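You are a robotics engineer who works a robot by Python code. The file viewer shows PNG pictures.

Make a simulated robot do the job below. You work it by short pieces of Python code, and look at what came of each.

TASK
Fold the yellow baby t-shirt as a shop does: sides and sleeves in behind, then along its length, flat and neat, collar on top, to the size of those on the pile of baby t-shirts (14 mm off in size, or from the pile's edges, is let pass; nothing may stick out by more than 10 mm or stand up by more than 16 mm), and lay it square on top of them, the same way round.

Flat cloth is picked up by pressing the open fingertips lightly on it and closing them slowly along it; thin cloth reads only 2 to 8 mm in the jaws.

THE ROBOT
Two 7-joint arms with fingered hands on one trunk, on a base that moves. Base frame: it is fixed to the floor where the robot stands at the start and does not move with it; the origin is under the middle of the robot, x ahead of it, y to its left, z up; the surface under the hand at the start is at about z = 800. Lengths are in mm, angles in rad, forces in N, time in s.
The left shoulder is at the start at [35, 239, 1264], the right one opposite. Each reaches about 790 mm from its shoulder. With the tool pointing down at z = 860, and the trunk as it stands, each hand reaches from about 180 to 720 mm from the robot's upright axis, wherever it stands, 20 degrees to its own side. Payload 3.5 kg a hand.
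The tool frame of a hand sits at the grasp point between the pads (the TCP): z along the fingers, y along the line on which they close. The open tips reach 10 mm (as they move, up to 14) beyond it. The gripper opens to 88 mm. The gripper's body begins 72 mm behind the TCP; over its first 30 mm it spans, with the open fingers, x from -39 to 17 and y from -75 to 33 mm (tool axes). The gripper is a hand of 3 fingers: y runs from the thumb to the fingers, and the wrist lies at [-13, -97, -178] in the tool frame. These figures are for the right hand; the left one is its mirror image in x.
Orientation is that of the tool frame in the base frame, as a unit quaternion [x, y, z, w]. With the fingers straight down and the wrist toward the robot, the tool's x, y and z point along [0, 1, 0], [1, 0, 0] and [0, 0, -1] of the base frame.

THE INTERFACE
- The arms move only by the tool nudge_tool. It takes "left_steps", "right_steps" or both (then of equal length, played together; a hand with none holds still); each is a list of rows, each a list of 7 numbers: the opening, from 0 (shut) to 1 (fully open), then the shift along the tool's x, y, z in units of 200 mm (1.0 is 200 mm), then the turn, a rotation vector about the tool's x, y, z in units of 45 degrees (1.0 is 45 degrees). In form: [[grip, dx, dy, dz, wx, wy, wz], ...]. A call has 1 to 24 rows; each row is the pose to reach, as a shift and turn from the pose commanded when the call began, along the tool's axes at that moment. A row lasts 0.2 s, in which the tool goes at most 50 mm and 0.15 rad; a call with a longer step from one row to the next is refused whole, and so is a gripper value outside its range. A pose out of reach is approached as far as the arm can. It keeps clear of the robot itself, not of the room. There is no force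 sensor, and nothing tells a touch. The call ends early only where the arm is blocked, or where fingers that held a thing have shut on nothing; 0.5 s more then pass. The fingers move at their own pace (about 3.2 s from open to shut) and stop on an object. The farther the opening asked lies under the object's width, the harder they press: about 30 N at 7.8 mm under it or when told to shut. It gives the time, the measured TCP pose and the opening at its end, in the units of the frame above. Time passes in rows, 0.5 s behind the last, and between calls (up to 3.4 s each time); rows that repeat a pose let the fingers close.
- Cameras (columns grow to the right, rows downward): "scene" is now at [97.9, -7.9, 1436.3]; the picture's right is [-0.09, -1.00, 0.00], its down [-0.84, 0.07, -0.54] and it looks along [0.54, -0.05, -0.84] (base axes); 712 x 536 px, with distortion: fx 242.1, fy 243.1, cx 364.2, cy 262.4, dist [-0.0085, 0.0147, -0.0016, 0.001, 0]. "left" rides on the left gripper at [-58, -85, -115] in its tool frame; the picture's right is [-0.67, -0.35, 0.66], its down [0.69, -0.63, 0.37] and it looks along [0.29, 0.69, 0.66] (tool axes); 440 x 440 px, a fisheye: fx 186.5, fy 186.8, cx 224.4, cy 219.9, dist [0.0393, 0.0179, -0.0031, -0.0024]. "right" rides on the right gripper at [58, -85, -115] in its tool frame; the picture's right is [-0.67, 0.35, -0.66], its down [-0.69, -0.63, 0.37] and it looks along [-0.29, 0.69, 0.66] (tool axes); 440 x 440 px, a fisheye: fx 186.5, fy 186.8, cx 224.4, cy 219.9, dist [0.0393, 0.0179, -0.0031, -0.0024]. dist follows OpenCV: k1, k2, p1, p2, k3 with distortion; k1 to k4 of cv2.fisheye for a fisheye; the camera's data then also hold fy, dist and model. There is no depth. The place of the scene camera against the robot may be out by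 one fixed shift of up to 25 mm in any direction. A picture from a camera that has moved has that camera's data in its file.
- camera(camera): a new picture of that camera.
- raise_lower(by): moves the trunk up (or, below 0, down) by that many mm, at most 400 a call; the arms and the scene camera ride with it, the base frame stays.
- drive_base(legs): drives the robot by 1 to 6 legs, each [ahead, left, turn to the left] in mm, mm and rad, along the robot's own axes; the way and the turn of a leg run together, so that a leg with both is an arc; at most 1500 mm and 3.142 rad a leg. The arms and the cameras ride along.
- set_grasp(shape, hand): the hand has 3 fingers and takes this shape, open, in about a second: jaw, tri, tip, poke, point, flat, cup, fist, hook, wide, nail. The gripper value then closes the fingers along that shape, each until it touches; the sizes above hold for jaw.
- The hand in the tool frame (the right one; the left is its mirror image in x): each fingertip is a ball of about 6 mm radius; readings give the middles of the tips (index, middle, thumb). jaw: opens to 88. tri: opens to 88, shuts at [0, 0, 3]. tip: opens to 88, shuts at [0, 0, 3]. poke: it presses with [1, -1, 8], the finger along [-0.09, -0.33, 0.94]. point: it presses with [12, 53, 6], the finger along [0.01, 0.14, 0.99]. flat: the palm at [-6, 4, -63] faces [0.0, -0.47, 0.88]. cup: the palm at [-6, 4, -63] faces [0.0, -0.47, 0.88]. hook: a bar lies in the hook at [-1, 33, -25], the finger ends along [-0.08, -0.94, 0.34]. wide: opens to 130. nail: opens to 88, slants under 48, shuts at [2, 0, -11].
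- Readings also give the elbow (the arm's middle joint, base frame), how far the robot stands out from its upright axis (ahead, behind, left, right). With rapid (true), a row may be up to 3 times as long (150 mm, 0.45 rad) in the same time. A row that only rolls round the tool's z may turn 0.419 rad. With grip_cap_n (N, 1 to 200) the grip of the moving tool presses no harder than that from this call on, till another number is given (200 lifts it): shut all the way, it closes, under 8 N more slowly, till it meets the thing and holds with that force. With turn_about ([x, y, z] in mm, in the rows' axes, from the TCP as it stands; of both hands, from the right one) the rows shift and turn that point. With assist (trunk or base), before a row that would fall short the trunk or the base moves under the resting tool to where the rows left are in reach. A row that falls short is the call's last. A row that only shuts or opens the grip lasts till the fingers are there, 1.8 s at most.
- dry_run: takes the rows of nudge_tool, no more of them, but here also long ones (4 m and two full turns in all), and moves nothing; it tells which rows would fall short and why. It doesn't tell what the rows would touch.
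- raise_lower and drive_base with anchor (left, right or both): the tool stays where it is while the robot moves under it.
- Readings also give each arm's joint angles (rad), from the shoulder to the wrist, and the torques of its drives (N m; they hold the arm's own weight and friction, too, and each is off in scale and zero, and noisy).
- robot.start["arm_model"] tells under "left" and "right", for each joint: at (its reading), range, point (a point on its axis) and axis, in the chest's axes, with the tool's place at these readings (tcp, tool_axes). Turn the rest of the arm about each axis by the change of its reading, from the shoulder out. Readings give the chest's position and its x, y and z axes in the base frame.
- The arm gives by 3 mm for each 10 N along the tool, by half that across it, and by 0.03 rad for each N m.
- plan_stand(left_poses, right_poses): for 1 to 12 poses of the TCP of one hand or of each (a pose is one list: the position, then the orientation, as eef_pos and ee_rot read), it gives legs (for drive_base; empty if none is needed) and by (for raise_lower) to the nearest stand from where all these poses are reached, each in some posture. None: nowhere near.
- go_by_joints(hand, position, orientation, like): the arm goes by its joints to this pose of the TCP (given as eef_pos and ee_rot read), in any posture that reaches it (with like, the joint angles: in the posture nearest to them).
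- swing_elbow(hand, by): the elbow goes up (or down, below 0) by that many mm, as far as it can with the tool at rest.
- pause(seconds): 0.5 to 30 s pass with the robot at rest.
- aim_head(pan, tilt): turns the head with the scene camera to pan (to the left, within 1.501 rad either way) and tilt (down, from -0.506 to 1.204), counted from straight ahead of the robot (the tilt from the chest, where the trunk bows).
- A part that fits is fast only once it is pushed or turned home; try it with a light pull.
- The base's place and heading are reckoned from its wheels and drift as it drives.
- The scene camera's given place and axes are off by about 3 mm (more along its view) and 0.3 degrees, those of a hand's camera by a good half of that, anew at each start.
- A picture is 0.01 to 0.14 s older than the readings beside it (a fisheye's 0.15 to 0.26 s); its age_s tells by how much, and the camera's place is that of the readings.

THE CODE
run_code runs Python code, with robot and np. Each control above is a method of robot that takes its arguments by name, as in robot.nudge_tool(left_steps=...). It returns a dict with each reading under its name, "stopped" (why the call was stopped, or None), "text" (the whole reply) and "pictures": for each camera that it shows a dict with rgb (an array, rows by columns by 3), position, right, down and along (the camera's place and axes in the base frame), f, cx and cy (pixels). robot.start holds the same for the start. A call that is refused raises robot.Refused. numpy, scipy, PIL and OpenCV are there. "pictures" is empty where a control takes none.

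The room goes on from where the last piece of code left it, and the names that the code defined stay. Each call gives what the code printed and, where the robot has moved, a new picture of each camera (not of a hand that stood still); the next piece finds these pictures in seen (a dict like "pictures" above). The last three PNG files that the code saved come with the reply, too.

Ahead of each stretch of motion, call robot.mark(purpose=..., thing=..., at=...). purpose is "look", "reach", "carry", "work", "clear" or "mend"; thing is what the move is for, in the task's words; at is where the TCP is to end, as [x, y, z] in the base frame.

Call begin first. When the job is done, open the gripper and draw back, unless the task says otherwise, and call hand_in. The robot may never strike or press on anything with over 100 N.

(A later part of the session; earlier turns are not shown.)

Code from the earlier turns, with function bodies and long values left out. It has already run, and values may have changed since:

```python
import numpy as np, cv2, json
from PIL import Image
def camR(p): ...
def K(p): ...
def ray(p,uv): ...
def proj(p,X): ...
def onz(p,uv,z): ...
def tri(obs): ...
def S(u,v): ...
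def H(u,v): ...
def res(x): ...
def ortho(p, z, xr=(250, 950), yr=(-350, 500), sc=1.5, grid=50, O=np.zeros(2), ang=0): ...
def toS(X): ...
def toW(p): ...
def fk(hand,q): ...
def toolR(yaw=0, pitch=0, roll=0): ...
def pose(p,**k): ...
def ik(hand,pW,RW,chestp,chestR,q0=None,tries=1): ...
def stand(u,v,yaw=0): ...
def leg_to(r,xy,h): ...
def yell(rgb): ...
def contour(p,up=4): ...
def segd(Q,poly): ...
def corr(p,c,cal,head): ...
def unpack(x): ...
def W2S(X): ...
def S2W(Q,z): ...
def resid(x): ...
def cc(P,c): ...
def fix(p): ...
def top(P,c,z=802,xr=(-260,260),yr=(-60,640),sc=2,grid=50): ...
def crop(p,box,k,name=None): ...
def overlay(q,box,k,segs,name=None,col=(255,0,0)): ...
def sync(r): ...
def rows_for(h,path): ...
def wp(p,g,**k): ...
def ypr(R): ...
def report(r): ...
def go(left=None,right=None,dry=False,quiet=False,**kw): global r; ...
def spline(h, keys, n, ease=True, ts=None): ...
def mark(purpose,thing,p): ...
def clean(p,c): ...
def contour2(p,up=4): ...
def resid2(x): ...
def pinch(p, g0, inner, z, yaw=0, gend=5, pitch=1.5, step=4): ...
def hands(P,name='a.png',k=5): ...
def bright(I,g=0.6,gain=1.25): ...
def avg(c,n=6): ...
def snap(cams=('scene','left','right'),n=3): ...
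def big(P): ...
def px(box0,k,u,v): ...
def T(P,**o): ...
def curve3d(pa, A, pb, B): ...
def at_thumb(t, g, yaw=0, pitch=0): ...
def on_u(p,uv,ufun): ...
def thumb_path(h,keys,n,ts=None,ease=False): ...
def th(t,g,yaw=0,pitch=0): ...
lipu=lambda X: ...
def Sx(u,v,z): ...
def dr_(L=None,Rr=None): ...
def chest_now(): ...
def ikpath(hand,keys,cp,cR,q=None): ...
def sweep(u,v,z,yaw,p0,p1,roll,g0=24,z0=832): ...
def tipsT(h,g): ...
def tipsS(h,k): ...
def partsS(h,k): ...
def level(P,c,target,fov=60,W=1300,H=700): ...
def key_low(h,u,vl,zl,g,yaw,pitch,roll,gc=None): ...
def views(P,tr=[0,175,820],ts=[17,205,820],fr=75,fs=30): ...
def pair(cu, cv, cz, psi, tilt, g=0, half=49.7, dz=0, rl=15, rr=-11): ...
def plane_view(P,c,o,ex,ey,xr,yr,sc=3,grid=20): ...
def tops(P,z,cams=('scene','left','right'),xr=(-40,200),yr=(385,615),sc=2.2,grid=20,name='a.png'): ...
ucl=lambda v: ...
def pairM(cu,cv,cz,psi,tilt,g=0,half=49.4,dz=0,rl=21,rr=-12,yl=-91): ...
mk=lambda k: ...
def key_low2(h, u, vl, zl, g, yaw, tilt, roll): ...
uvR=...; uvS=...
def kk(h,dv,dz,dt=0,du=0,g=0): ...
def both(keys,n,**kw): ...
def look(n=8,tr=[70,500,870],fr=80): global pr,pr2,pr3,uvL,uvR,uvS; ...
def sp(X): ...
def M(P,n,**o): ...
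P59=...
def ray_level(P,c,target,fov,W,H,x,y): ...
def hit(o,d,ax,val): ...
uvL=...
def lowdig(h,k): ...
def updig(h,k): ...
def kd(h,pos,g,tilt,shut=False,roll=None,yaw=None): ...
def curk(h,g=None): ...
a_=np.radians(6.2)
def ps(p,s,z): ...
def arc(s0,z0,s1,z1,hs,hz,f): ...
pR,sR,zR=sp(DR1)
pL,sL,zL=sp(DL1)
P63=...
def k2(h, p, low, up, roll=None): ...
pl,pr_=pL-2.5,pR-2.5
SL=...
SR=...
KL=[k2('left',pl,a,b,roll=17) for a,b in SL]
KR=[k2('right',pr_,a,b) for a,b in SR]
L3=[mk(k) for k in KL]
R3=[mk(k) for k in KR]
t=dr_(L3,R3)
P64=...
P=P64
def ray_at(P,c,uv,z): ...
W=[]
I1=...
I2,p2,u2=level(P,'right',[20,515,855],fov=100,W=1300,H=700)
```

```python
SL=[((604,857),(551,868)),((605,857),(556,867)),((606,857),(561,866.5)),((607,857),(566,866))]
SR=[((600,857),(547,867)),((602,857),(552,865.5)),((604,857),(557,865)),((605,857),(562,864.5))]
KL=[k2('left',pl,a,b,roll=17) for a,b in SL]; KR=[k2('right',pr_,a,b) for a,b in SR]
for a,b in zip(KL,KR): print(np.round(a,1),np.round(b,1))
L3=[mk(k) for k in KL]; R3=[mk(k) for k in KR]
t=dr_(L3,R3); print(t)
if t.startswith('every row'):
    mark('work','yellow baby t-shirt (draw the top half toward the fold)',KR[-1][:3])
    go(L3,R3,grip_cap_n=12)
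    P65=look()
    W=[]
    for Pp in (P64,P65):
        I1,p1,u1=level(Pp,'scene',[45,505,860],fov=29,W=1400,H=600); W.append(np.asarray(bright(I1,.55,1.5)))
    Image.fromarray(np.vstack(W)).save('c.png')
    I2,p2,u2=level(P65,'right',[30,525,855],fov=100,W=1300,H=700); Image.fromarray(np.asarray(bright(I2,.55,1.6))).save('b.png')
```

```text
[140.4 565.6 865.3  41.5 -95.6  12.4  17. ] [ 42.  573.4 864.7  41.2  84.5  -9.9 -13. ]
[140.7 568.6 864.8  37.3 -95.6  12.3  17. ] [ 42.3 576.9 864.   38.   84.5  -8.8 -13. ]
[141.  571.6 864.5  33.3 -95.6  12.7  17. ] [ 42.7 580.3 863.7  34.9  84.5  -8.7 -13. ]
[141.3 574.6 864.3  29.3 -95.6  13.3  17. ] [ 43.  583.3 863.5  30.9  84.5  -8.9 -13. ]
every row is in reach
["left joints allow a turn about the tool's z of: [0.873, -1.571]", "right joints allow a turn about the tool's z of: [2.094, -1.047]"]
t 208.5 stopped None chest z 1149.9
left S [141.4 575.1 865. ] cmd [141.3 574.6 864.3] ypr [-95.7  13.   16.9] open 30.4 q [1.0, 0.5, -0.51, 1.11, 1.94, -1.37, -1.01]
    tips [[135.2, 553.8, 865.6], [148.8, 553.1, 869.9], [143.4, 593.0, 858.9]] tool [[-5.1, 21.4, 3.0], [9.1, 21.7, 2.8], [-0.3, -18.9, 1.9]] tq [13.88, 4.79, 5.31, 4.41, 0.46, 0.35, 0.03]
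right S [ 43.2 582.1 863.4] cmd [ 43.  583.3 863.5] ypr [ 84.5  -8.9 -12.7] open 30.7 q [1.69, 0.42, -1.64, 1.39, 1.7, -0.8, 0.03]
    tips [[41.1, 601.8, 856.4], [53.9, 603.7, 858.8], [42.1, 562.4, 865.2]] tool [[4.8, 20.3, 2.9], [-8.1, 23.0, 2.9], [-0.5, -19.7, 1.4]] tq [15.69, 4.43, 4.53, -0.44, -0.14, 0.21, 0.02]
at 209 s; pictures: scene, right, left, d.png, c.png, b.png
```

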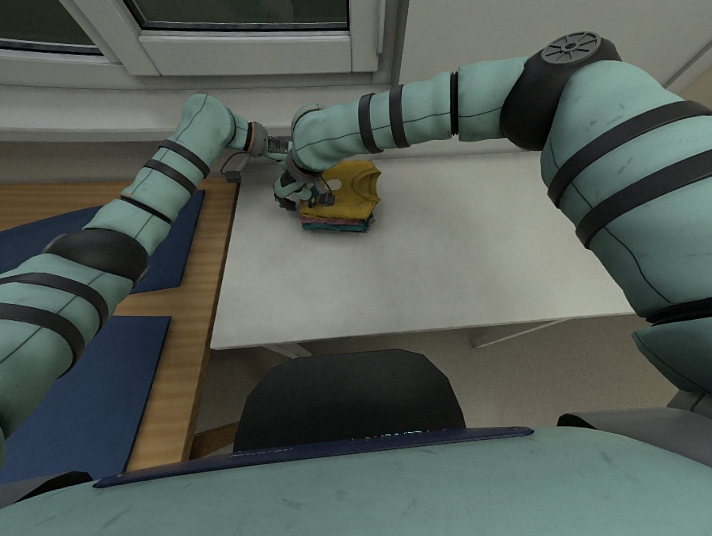

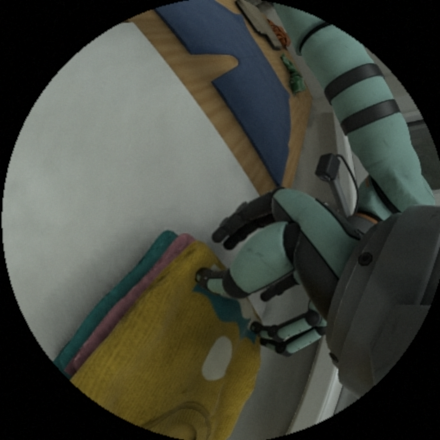

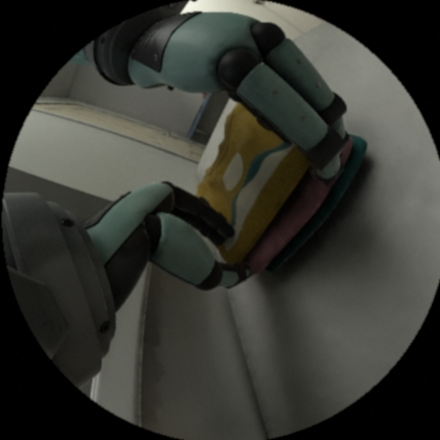

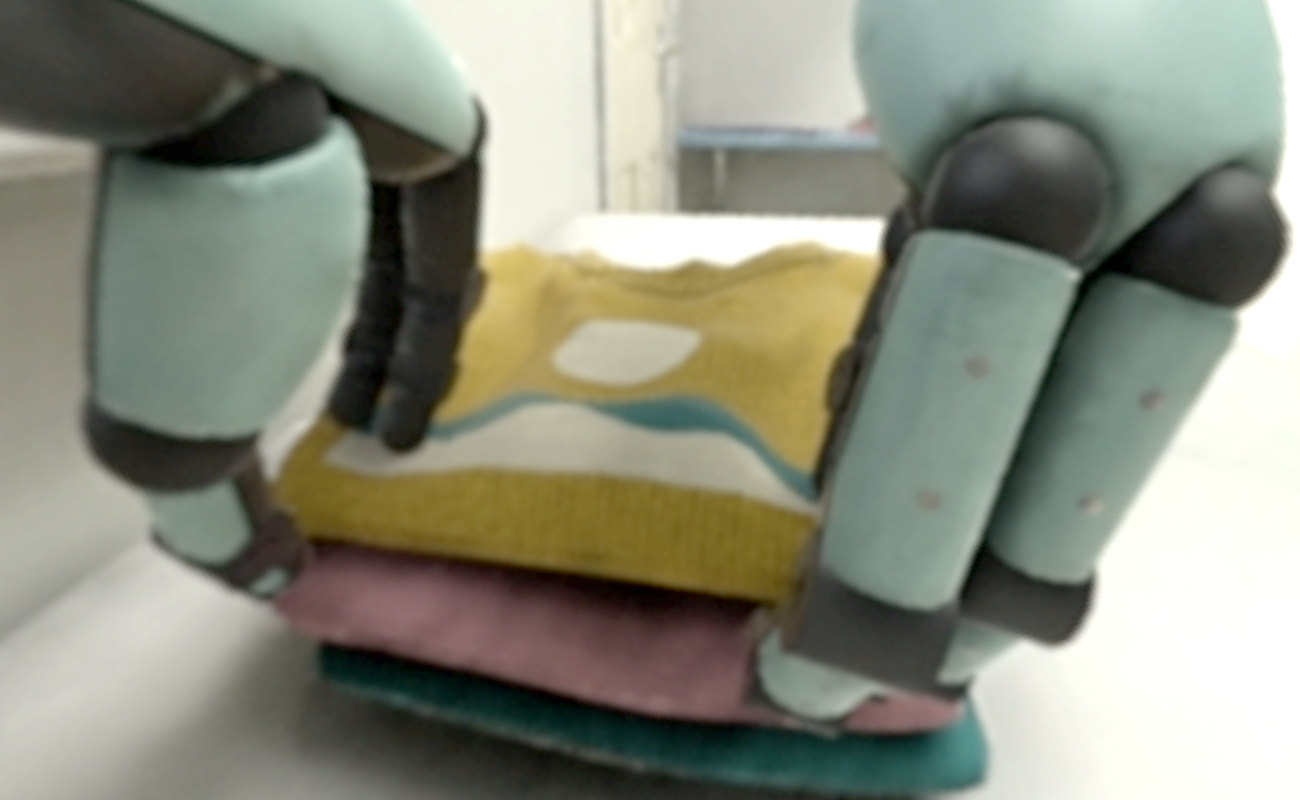

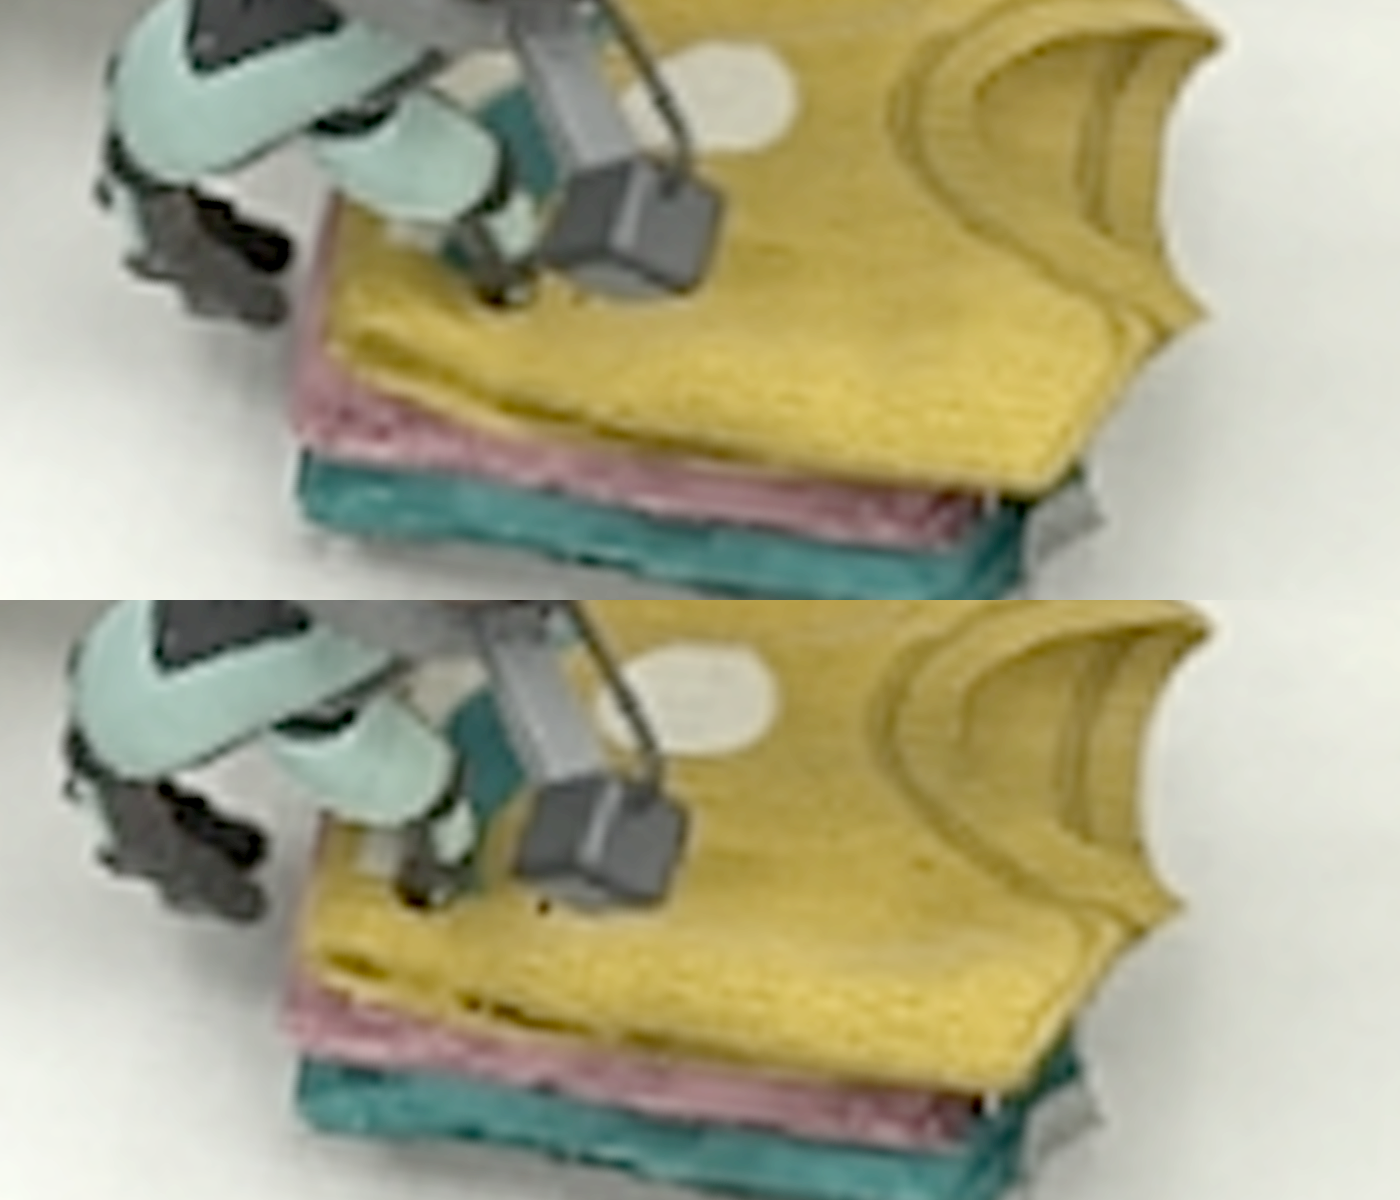

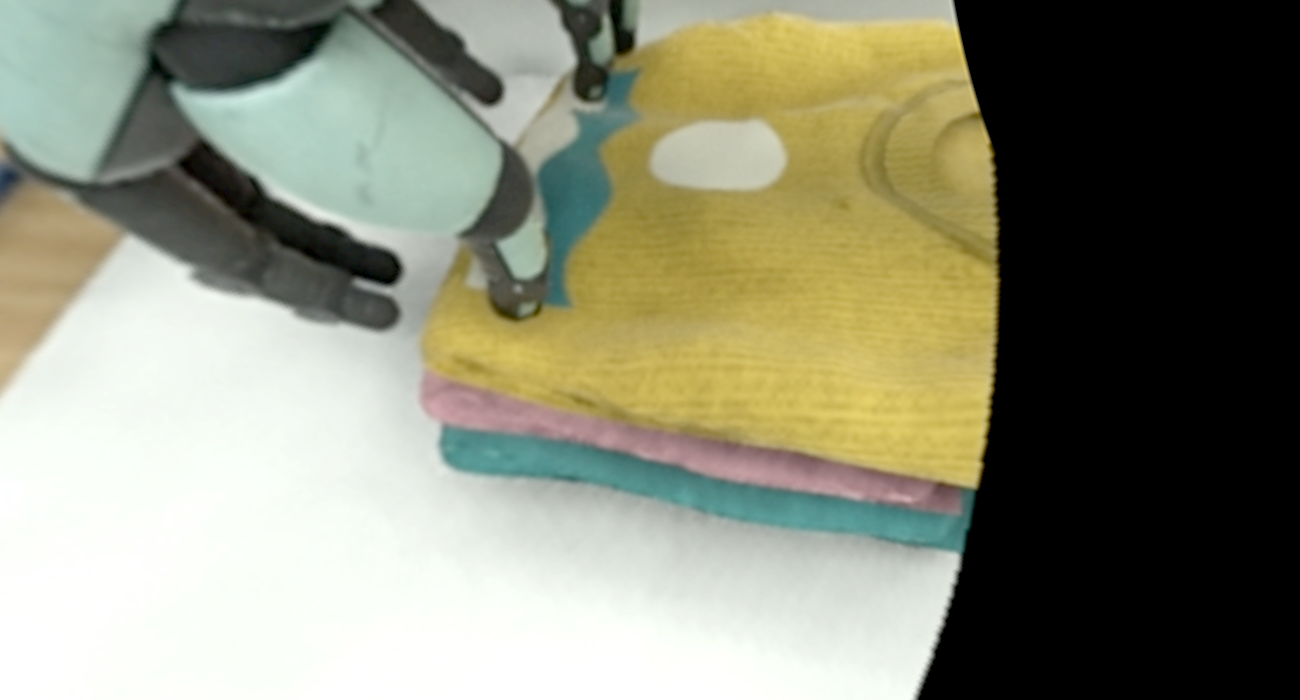

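```python
P=P65
def onp(o,d,ax,val):
    a=sp(o); R=np.array([[np.cos(a_),-np.sin(a_),0],[np.sin(a_),np.cos(a_),0],[0,0,1]]); o2=R@o; d2=R@d
    return (o2+d2*(val-o2[ax])/d2[ax]).round(1)
for n,xy in (('y corner top',(432,318)),('y apex',(422,350)),('y bottom',(432,372)),('pink apex',(421,395)),('pink bottom',(440,422)),('teal apex',(440,450))):
    o,d=ray_level(P,'right',[30,525,855],100,1300,700,*xy); print(n,[tuple(onp(o,d,0,p)) for p in (-46,-40,-34)])
for n,xy in (('y bottom far',(330,540)),('y bottom mid',(550,565)),('y bottom near',(760,602)),('print edge mid',(550,470)),('arch top',(550,398)),('pink bottom mid',(550,692)),('y far corner',(275,495))):
    o,d=ray_level(P,'left',[85,530,865],85,1300,800,*xy); print(n,[tuple(onp(o,d,1,s)) for s in (565,578,584,590,597)])
print(sp(o))
M(P,'y far corner',left=uvL[495,275],right=u2[88,557])
M(P,'white far corner',left=uvL[461,324],right=u2[88,572])
M(P,'pink near corner',left=uvL[715,965],right=u2[398,422])
M(P,'teal near corner',left=uvL[760,987],right=u2[455,441])
M(P,'circle +v end',left=uvL[384,612],right=u2[162,650])
```

```text
y corner top [(np.float64(-46.0), np.float64(566.9), np.float64(886.6)), (np.float64(-40.0), np.float64(572.5), np.float64(877.3)), (np.float64(-34.0), np.float64(578.1), np.float64(868.0))]
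y apex [(np.float64(-46.0), np.float64(574.1), np.float64(872.9)), (np.float64(-40.0), np.float64(580.4), np.float64(862.2)), (np.float64(-34.0), np.float64(586.7), np.float64(851.5))]
y bottom [(np.float64(-46.0), np.float64(575.3), np.float64(862.8)), (np.float64(-40.0), np.float64(581.7), np.float64(851.1)), (np.float64(-34.0), np.float64(588.1), np.float64(839.3))]
pink apex [(np.float64(-46.0), np.float64(583.2), np.float64(848.8)), (np.float64(-40.0), np.float64(590.5), np.float64(835.6)), (np.float64(-34.0), np.float64(597.8), np.float64(822.4))]
pink bottom [(np.float64(-46.0), np.float64(583.7), np.float64(832.2)), (np.float64(-40.0), np.float64(591.0), np.float64(817.2)), (np.float64(-34.0), np.float64(598.3), np.float64(802.3))]
teal apex [(np.float64(-46.0), np.float64(591.8), np.float64(808.2)), (np.float64(-40.0), np.float64(599.9), np.float64(790.8)), (np.float64(-34.0), np.float64(608.0), np.float64(773.4))]
y bottom far [(np.float64(103.4), np.float64(565.0), np.float64(831.3)), (np.float64(91.9), np.float64(578.0), np.float64(841.8)), (np.float64(86.7), np.float64(584.0), np.float64(846.7)), (np.float64(81.4), np.float64(590.0), np.float64(851.5)), (np.float64(75.2), np.float64(597.0), np.float64(857.2))]
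y bottom mid [(np.float64(44.5), np.float64(565.0), np.float64(833.5)), (np.float64(39.1), np.float64(578.0), np.float64(843.8)), (np.float64(36.5), np.float64(584.0), np.float64(848.6)), (np.float64(34.0), np.float64(590.0), np.float64(853.3)), (np.float64(31.1), np.float64(597.0), np.float64(858.9))]
y bottom near [(np.float64(-4.3), np.float64(565.0), np.float64(831.8)), (np.float64(-4.8), np.float64(578.0), np.float64(842.3)), (np.float64(-5.1), np.float64(584.0), np.float64(847.1)), (np.float64(-5.3), np.float64(590.0), np.float64(852.0)), (np.float64(-5.6), np.float64(597.0), np.float64(857.6))]
print edge mid [(np.float64(43.0), np.float64(565.0), np.float64(859.0)), (np.float64(37.7), np.float64(578.0), np.float64(866.7)), (np.float64(35.3), np.float64(584.0), np.float64(870.2)), (np.float64(32.8), np.float64(590.0), np.float64(873.8)), (np.float64(30.0), np.float64(597.0), np.float64(878.0))]
arch top [(np.float64(42.0), np.float64(565.0), np.float64(876.2)), (np.float64(36.8), np.float64(578.0), np.float64(882.2)), (np.float64(34.4), np.float64(584.0), np.float64(884.9)), (np.float64(32.0), np.float64(590.0), np.float64(887.7)), (np.float64(29.2), np.float64(597.0), np.float64(890.9))]
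pink bottom mid [(np.float64(46.9), np.float64(565.0), np.float64(793.6)), (np.float64(41.2), np.float64(578.0), np.float64(807.9)), (np.float64(38.6), np.float64(584.0), np.float64(814.6)), (np.float64(35.9), np.float64(590.0), np.float64(821.2)), (np.float64(32.9), np.float64(597.0), np.float64(828.9))]
y far corner [(np.float64(116.7), np.float64(565.0), np.float64(842.6)), (np.float64(103.9), np.float64(578.0), np.float64(852.0)), (np.float64(98.0), np.float64(584.0), np.float64(856.3)), (np.float64(92.1), np.float64(590.0), np.float64(860.6)), (np.float64(85.2), np.float64(597.0), np.float64(865.7))]
[ -9.2 692.9 934.8]
y far corner [160.5 567.7 851.3] pile frame [ 98.3 581.7 851.3] err 4.1
white far corner [152.7 560.1 856.2] pile frame [ 91.3 573.3 856.2] err 4.0
pink near corner [ 22.7 591.5 835. ] pile frame [-41.4 590.5 835. ] err 0.9
teal near corner [ 13.2 587.5 819. ] pile frame [-50.3 585.5 819. ] err 1.0
circle +v end [ 94.  527.4 866.3] pile frame [ 36.4 534.5 866.3] err 1.7
at 209 s; pictures: none, as the robot has not moved
```

```python
SL=[((606,856),(566,873)),((604,853),(563,879)),((600,851),(558,881)),((596,850),(553,881))]
SR=[((604,856),(563,871)),((602,853),(561,877)),((599,851),(557,879)),((595,850),(553,879))]
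KL=[k2('left',pl,a,b,roll=rr) for (a,b),rr in zip(SL,(17,18,19,20))]; KR=[k2('right',pr_,a,b) for a,b in SR]
for a,b in zip(KL,KR): print(np.round(a,1),np.round(b,1))
def smooth(h,K,n): return spline(h,K,n)
L3=spline('left',KL,6); R3=spline('right',KR,6)
t=dr_(L3,R3); print(t)
if t.startswith('every row'):
    mark('reach','yellow baby t-shirt (fold edge, to square it on the pile)',KR[-1][:3])
    go(L3,R3,grip_cap_n=12)
    P66=look()
    I2,p2,u2=level(P66,'right',[40,545,860],fov=90,W=1300,H=800); Image.fromarray(np.asarray(bright(I2,.55,1.6))).save('b.png')
```

```text
[141.3 574.6 867.2  30.8 -95.6  23.8  17. ] [ 43.  583.8 866.   31.   84.5 -19.1 -13. ]
[141.  572.5 868.6  35.8 -95.6  33.1  18. ] [ 42.9 582.2 867.2  34.8  84.5 -29.4 -13. ]
[140.5 568.2 868.5  38.9 -95.6  36.2  19. ] [ 42.5 578.8 867.   37.8  84.5 -32.7 -13. ]
[140.  563.7 868.   40.3 -95.6  36.4  20. ] [ 42.1 574.9 866.5  38.3  84.5 -33.7 -13. ]
every row is in reach
["left joints allow a turn about the tool's z of: [0.873, -0.873]", "right joints allow a turn about the tool's z of: [0.698, -0.524]"]
t 210.3 stopped None chest z 1149.6
left S [140.4 564.9 868.3] cmd [140.  563.7 868. ] ypr [-95.6  36.6  20.2] open 39.9 q [0.88, 0.39, -0.28, 0.98, 2.21, -1.37, -1.3]
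    tips [[135.3, 541.4, 880.5], [148.1, 542.6, 884.4], [143.2, 585.2, 850.8]] tool [[-4.1, 26.5, 3.2], [9.3, 26.8, 3.2], [0.2, -26.9, 2.0]] tq [12.99, 4.62, 4.08, 5.33, 0.58, 0.35, 0.01]
right S [ 42.6 574.9 866.7] cmd [ 42.1 574.9 866.5] ypr [ 84.3 -33.6 -13.2] open 36.3 q [1.83, 0.15, -1.75, 1.07, 2.04, -1.25, 0.03]
    tips [[40.7, 593.9, 848.2], [53.1, 593.9, 851.9], [40.9, 552.3, 878.5]] tool [[4.8, 25.8, 4.1], [-8.1, 24.8, 3.2], [0.1, -25.4, 2.8]] tq [14.98, 4.37, 3.67, -1.92, -0.13, -0.07, -0.04]
at 210 s; pictures: scene, right, left, c.png, d.png, b.png
```

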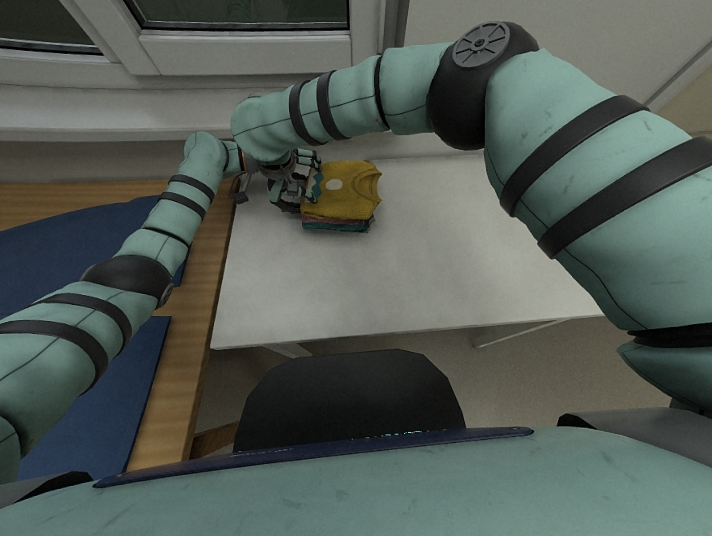

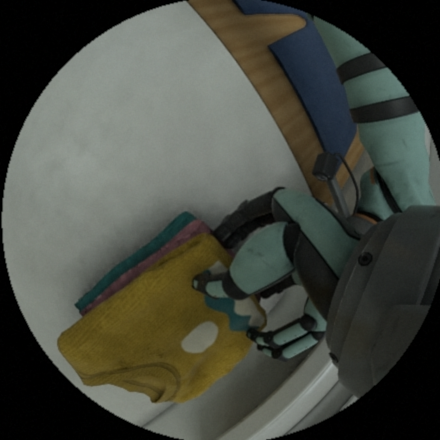

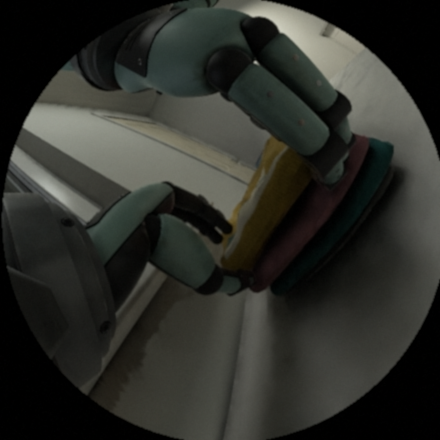

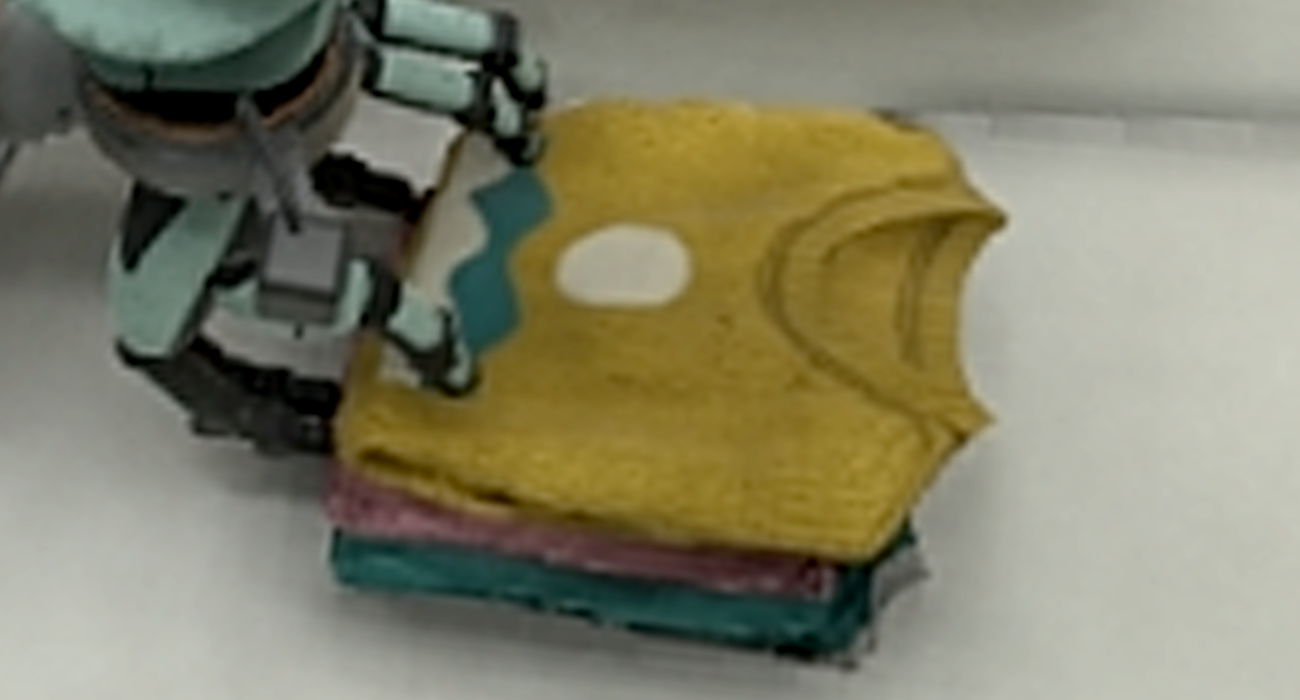

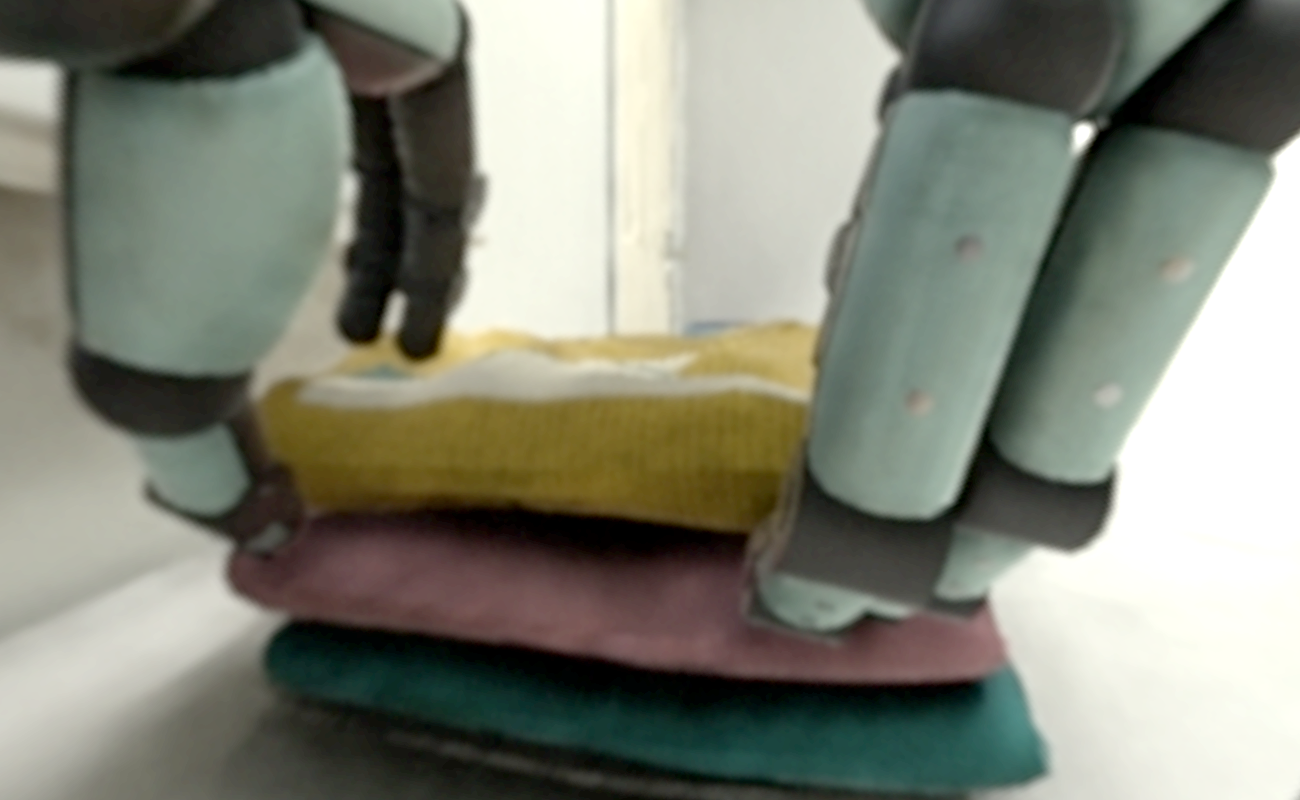

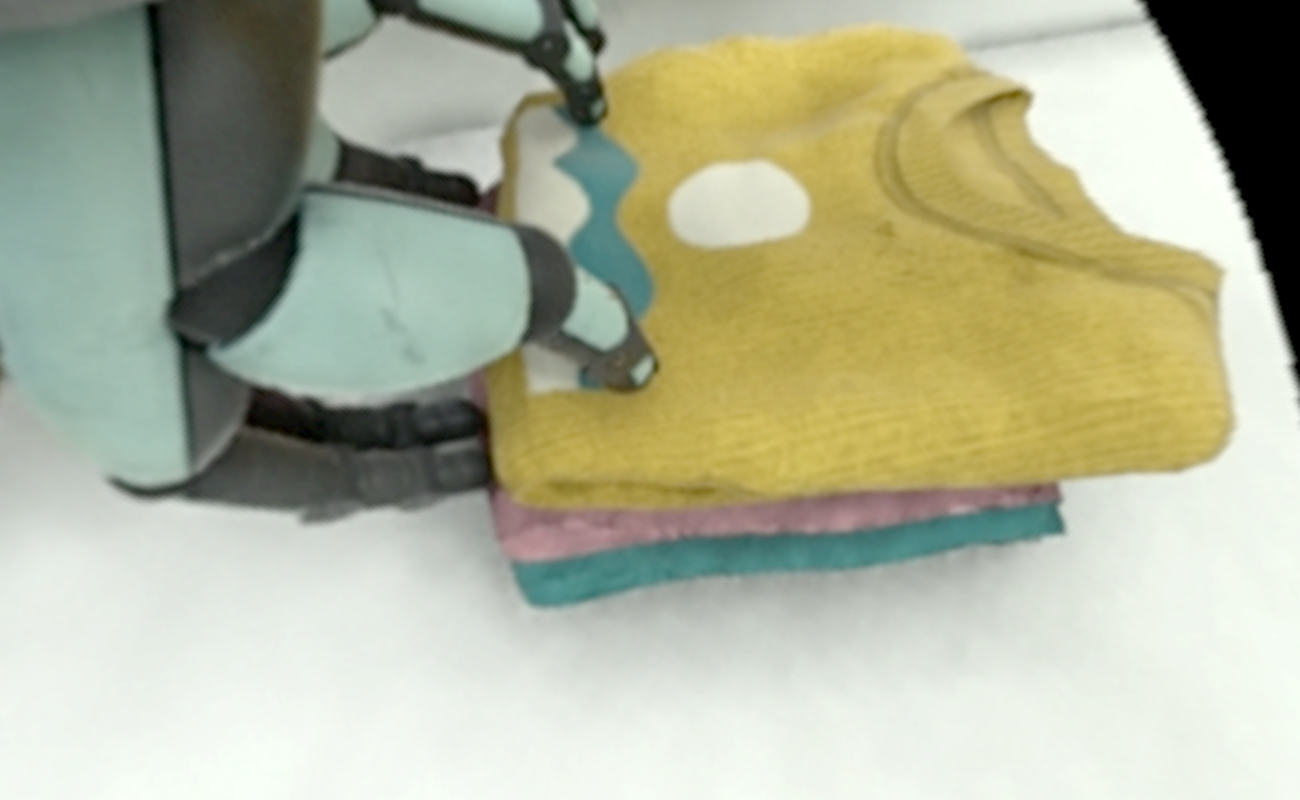

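```python
P=P66
for n,xy in (('apex far',(300,455)),('apex mid',(550,468)),('apex near',(760,478)),('gap mid',(550,512)),('print edge mid',(550,402))):
    o,d=ray_level(P,'left',[85,530,865],85,1300,800,*xy); print(n,[onp(o,d,1,s).tolist() for s in (570,578,586)])
M(P,'white near corner',right=u2[392,532],scene=uvS[380,381])
M(P,'white far corner',right=u2[108,530],left=uvL[400,298])
M(P,'tip near',right=u2[270,1222],scene=uvS[420,995])
M(P,'tip far',right=u2[95,1030],scene=uvS[218,1007])
M(P,'fold near corner',right=u2[478,498],scene=uvS[448,337])
SL=[((591,851),(550,882)),((584,851.5),(545,882)),((578,852.5),(543,881)),((575,855),(545,880)),((574,858),(549,879)),((574,860),(554,877))]
SR=[((590,851),(551,879)),((584,851.5),(546,880)),((578,852.5),(543,880)),((575,855),(545,879)),((574,858),(549,878)),((574,860),(554,876))]
KL=[k2('left',pl,a,b,roll=21) for a,b in SL]; KR=[k2('right',pr_,a,b) for a,b in SR]
gl=kd('left',ps(pl,574.5,862),7.5,43,shut=True); gr=kd('right',ps(pr_,574.5,862),7.5,40,shut=True)
KL+=[gl]*5; KR+=[gr]*5
for a,b in zip(KL,KR): print(np.round(a,1),np.round(b,1))
L3=[mk(k) for k in KL]; R3=[mk(k) for k in KR]
t=dr_(L3,R3); print(t)
if t.startswith('every row'):
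    mark('reach','yellow baby t-shirt (fold edge)',KR[-1][:3])
    go(L3,R3,grip_cap_n=12)
    P67=look()
    I2,p2,u2=level(P67,'right',[40,545,860],fov=90,W=1300,H=800); Image.fromarray(np.asarray(bright(I2,.55,1.6))).save('b.png')
```

```text
apex far [[97.5, 570.0, 854.8], [90.5, 578.0, 856.7], [83.6, 586.0, 858.7]]
apex mid [[39.0, 570.0, 855.1], [35.7, 578.0, 857.1], [32.4, 586.0, 859.0]]
apex near [[-2.3, 570.0, 855.6], [-3.0, 578.0, 857.4], [-3.8, 586.0, 859.3]]
gap mid [[39.2, 570.0, 846.2], [35.9, 578.0, 848.6], [32.5, 586.0, 851.1]]
print edge mid [[38.8, 570.0, 868.3], [35.5, 578.0, 869.4], [32.2, 586.0, 870.5]]
white near corner [ 33.8 572.2 883.7] pile frame [-28.2 572.5 883.7] err 0.2
white far corner [158.8 554.6 866.2] pile frame [ 97.9 568.5 866.2] err 0.7
tip near [ 27.7 404.6 881.5] pile frame [-16.2 405.2 881.5] err 1.0
tip far [118.9 392.8 869.6] pile frame [ 75.7 403.4 869.6] err 1.1
fold near corner [ 27.3 585.2 861.7] pile frame [-36.  584.8 861.7] err 0.9
[139.5 559.7 869.   38.8 -95.6  37.6  21. ] [ 41.7 571.5 867.   35.3  84.5 -34.7 -13. ]
[138.8 553.8 869.2  36.9 -95.6  38.6  21. ] [ 41.1 566.1 867.7  34.8  84.5 -35.9 -13. ]
[138.4 549.9 869.2  32.5 -95.6  39.8  21. ] [ 40.6 561.6 868.1  31.7  84.5 -37.1 -13. ]
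[138.3 549.4 869.9  26.4 -95.6  40.5  21. ] [ 40.5 561.2 868.8  25.6  84.5 -37.5 -13. ]
[138.4 550.9 870.9  20.  -95.6  40.9  21. ] [ 40.6 562.6 869.9  19.2  84.5 -37.2 -13. ]
[138.7 553.5 870.9  13.6 -95.6  41.6  21. ] [ 40.9 565.1 869.9  12.8  84.5 -36.9 -13. ]
[139.  556.5 871.    0.  -95.6  43.   21. ] [ 41.2 568.2 870.6   0.   84.5 -40.  -13. ]
[139.  556.5 871.    0.  -95.6  43.   21. ] [ 41.2 568.2 870.6   0.   84.5 -40.  -13. ]
[139.  556.5 871.    0.  -95.6  43.   21. ] [ 41.2 568.2 870.6   0.   84.5 -40.  -13. ]
[139.  556.5 871.    0.  -95.6  43.   21. ] [ 41.2 568.2 870.6   0.   84.5 -40.  -13. ]
[139.  556.5 871.    0.  -95.6  43.   21. ] [ 41.2 568.2 870.6   0.   84.5 -40.  -13. ]
every row is in reach
["left joints allow a turn about the tool's z of: [0.873, -0.873]", "right joints allow a turn about the tool's z of: [0.698, -0.349]"]
t 213.0 stopped None chest z 1149.6
left S [139.5 557.3 871.8] cmd [139.  556.5 871. ] ypr [-95.9  43.3  21.1] open 0.0 q [0.86, 0.35, -0.22, 0.94, 2.29, -1.39, -1.37]
    tips [[136.7, 554.4, 869.8], [150.1, 554.9, 873.8], [140.9, 565.1, 861.4]] tool [[-3.6, 0.9, 2.5], [10.3, 2.3, 3.4], [-0.2, -12.9, 2.2]] tq [12.99, 4.74, 4.04, 5.52, 0.65, 0.31, 0.0]
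right S [ 41.4 568.  870.8] cmd [ 41.2 568.2 870.6] ypr [ 84.6 -40.  -12.8] open 0.0 q [1.84, 0.09, -1.76, 0.98, 2.11, -1.39, 0.03]
    tips [[37.9, 568.3, 863.8], [51.5, 568.6, 866.0], [40.1, 554.8, 877.1]] tool [[4.7, 4.5, 4.4], [-9.1, 4.3, 4.8], [0.9, -14.2, 3.6]] tq [15.02, 5.32, 3.43, -1.91, -0.02, -0.06, 0.0]
at 213 s; pictures: scene, right, left, c.png, d.png, b.png
```

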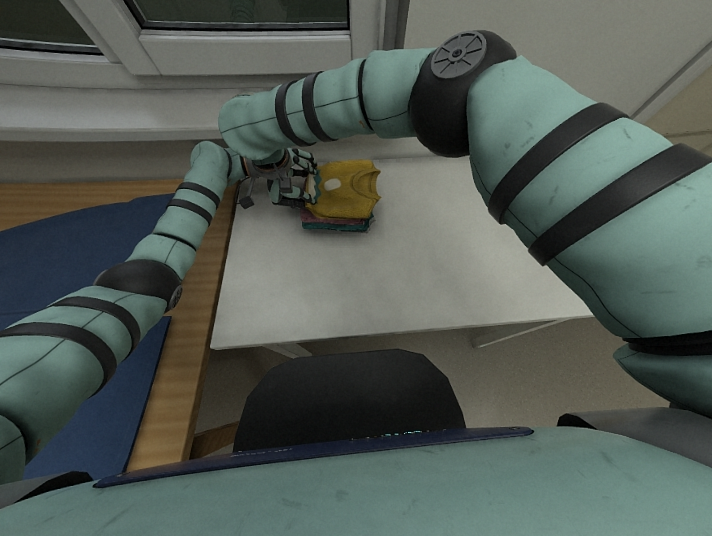

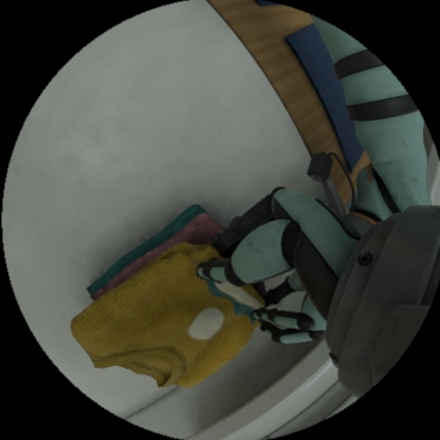

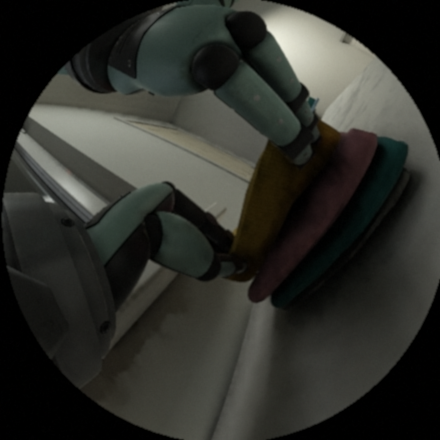

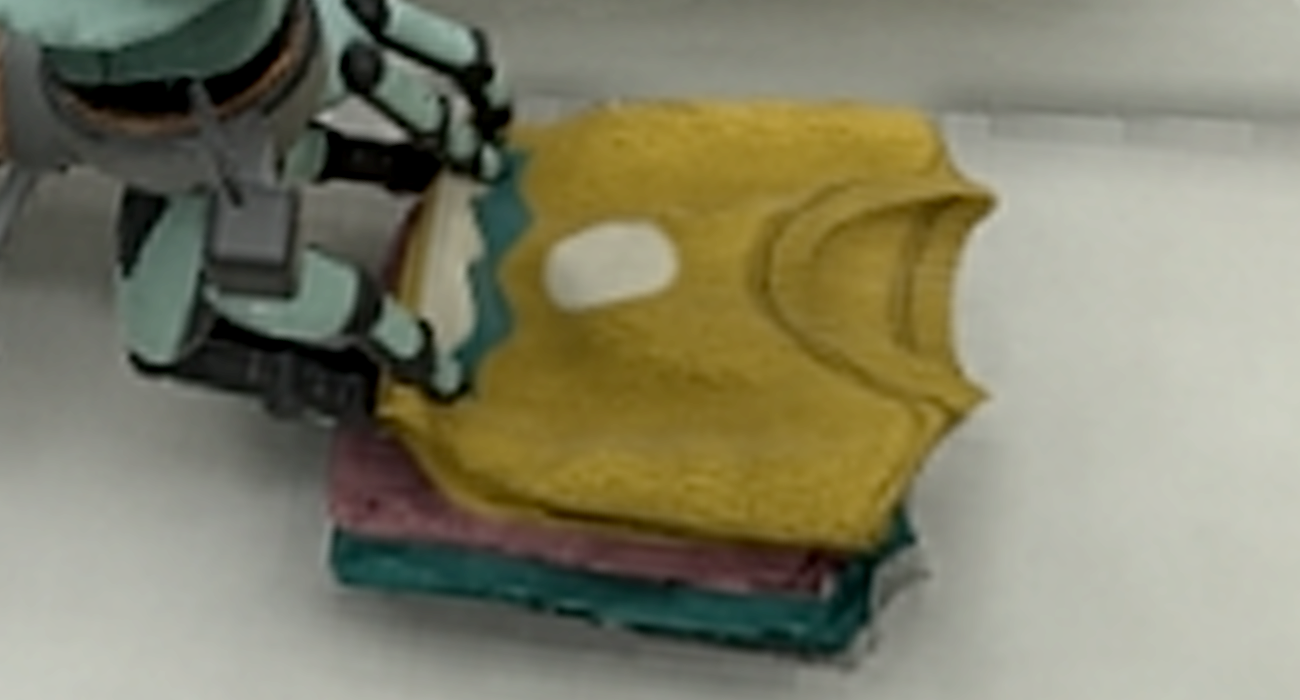

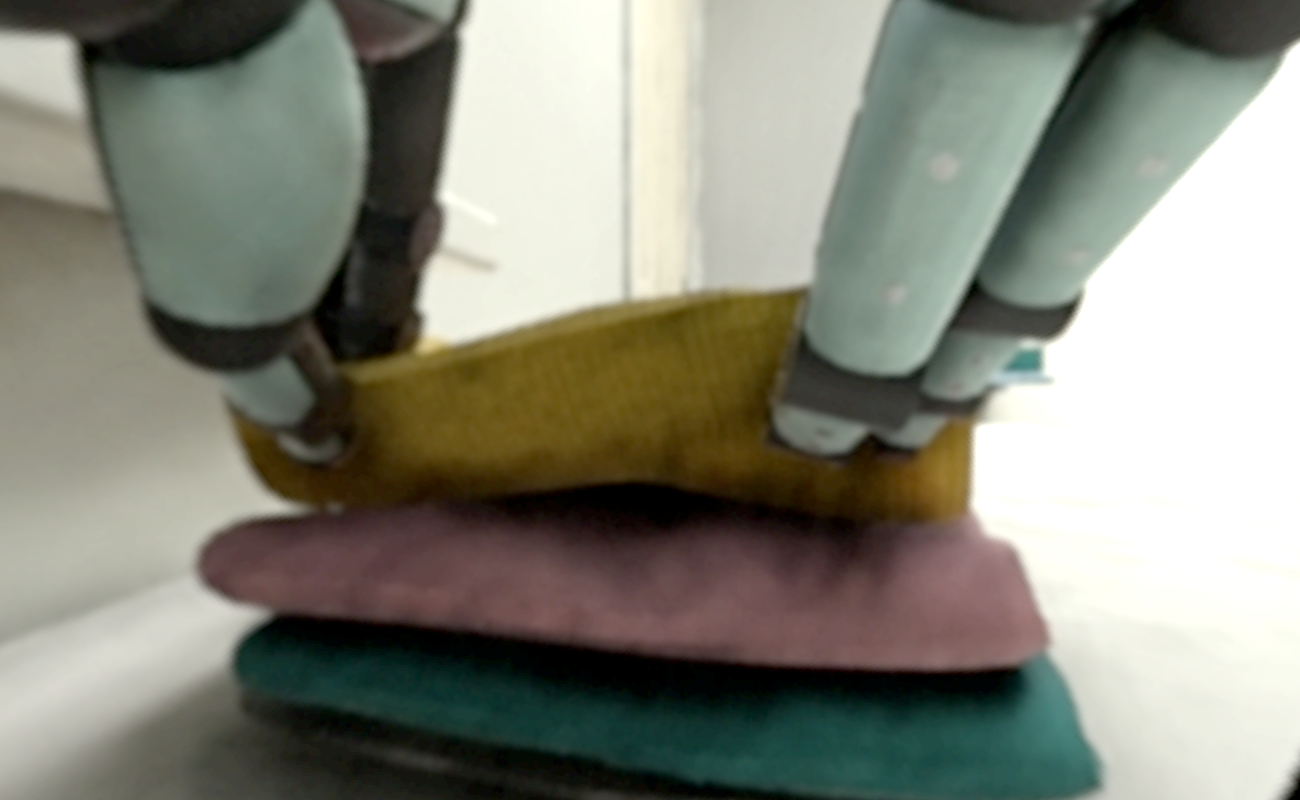

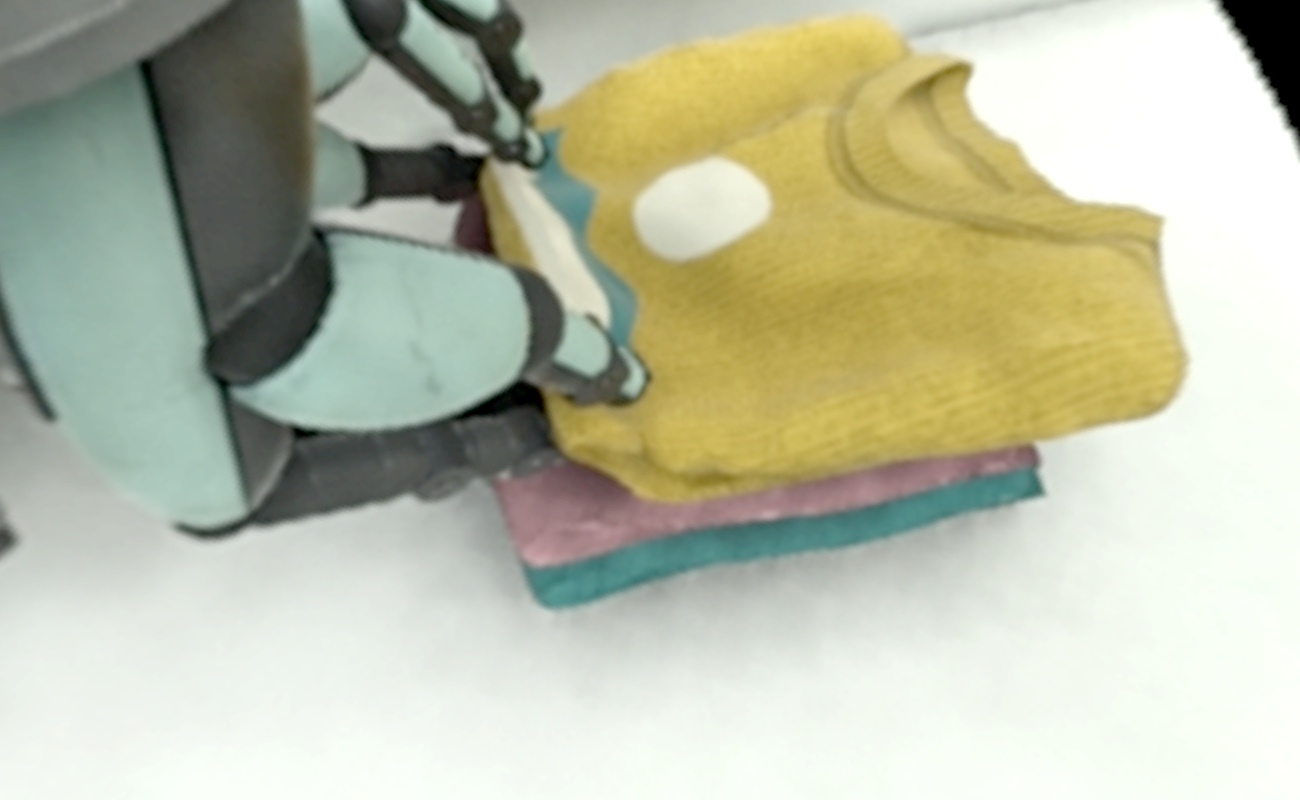

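```python
P=P67
M(P,'tip near',right=u2[217,1163],scene=uvS[396,990])
M(P,'tip far',right=u2[66,972],scene=uvS[202,997])
M(P,'fold near corner',right=u2[445,557],scene=uvS[412,378])
M(P,'teal near shoulder',right=u2[495,1044],scene=uvS[650,845])
M(P,'pink near shoulder',right=u2[462,1038],scene=uvS[592,822])
for n,xy,ss in (('y far edge',(228,405),(570,578)),('y far edge low',(270,490),(545,560)),('pink far corner',(198,565),(585,592)),('teal far corner',(234,662),(580,588)),('y near edge',(972,480),(545,560)),('pink near corner',(1050,640),(585,591)),('teal near corner',(1100,770),(583,588))):
    o,d=ray_level(P,'left',[85,530,865],85,1300,800,*xy); print(n,[onp(o,d,1,s).tolist() for s in ss])
print(sp(o))
I1,p1,u1=level(P,'scene',[60,490,860],fov=28,W=1300,H=900); Image.fromarray(np.asarray(bright(I1,.55,1.6))).save('a.png')
I1,p1,u1b=level(P59,'scene',[60,490,860],fov=28,W=1300,H=900); Image.fromarray(np.asarray(bright(I1,.55,1.6))).save('c.png')
```

```text
tip near [ 33.  406.  885.1] pile frame [-11.1 407.2 885.1] err 1.0
tip far [122.9 396.  872.9] pile frame [ 79.4 407.  872.9] err 0.7
fold near corner [ 23.4 571.8 882.2] pile frame [-38.5 571.  882.2] err 0.1
teal near shoulder [-11.2 441.9 827.7] pile frame [-58.8 438.1 827.7] err 0.1
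pink near shoulder [ -5.1 449.7 845. ] pile frame [-53.6 446.6 845. ] err 0.9
y far edge [[111.1, 570.0, 864.5], [102.7, 578.0, 865.2]]
y far edge low [[124.8, 545.0, 841.2], [110.4, 560.0, 844.5]]
pink far corner [[103.9, 585.0, 834.8], [96.0, 592.0, 837.3]]
teal far corner [[101.3, 580.0, 813.9], [92.9, 588.0, 818.2]]
y near edge [[-39.2, 545.0, 851.1], [-36.8, 560.0, 853.5]]
pink near corner [[-43.1, 585.0, 835.7], [-41.5, 591.0, 837.9]]
teal near corner [[-50.4, 583.0, 817.3], [-48.7, 588.0, 819.9]]
[-15.4 691.5 874.1]
at 213 s; pictures: a.png, c.png
```

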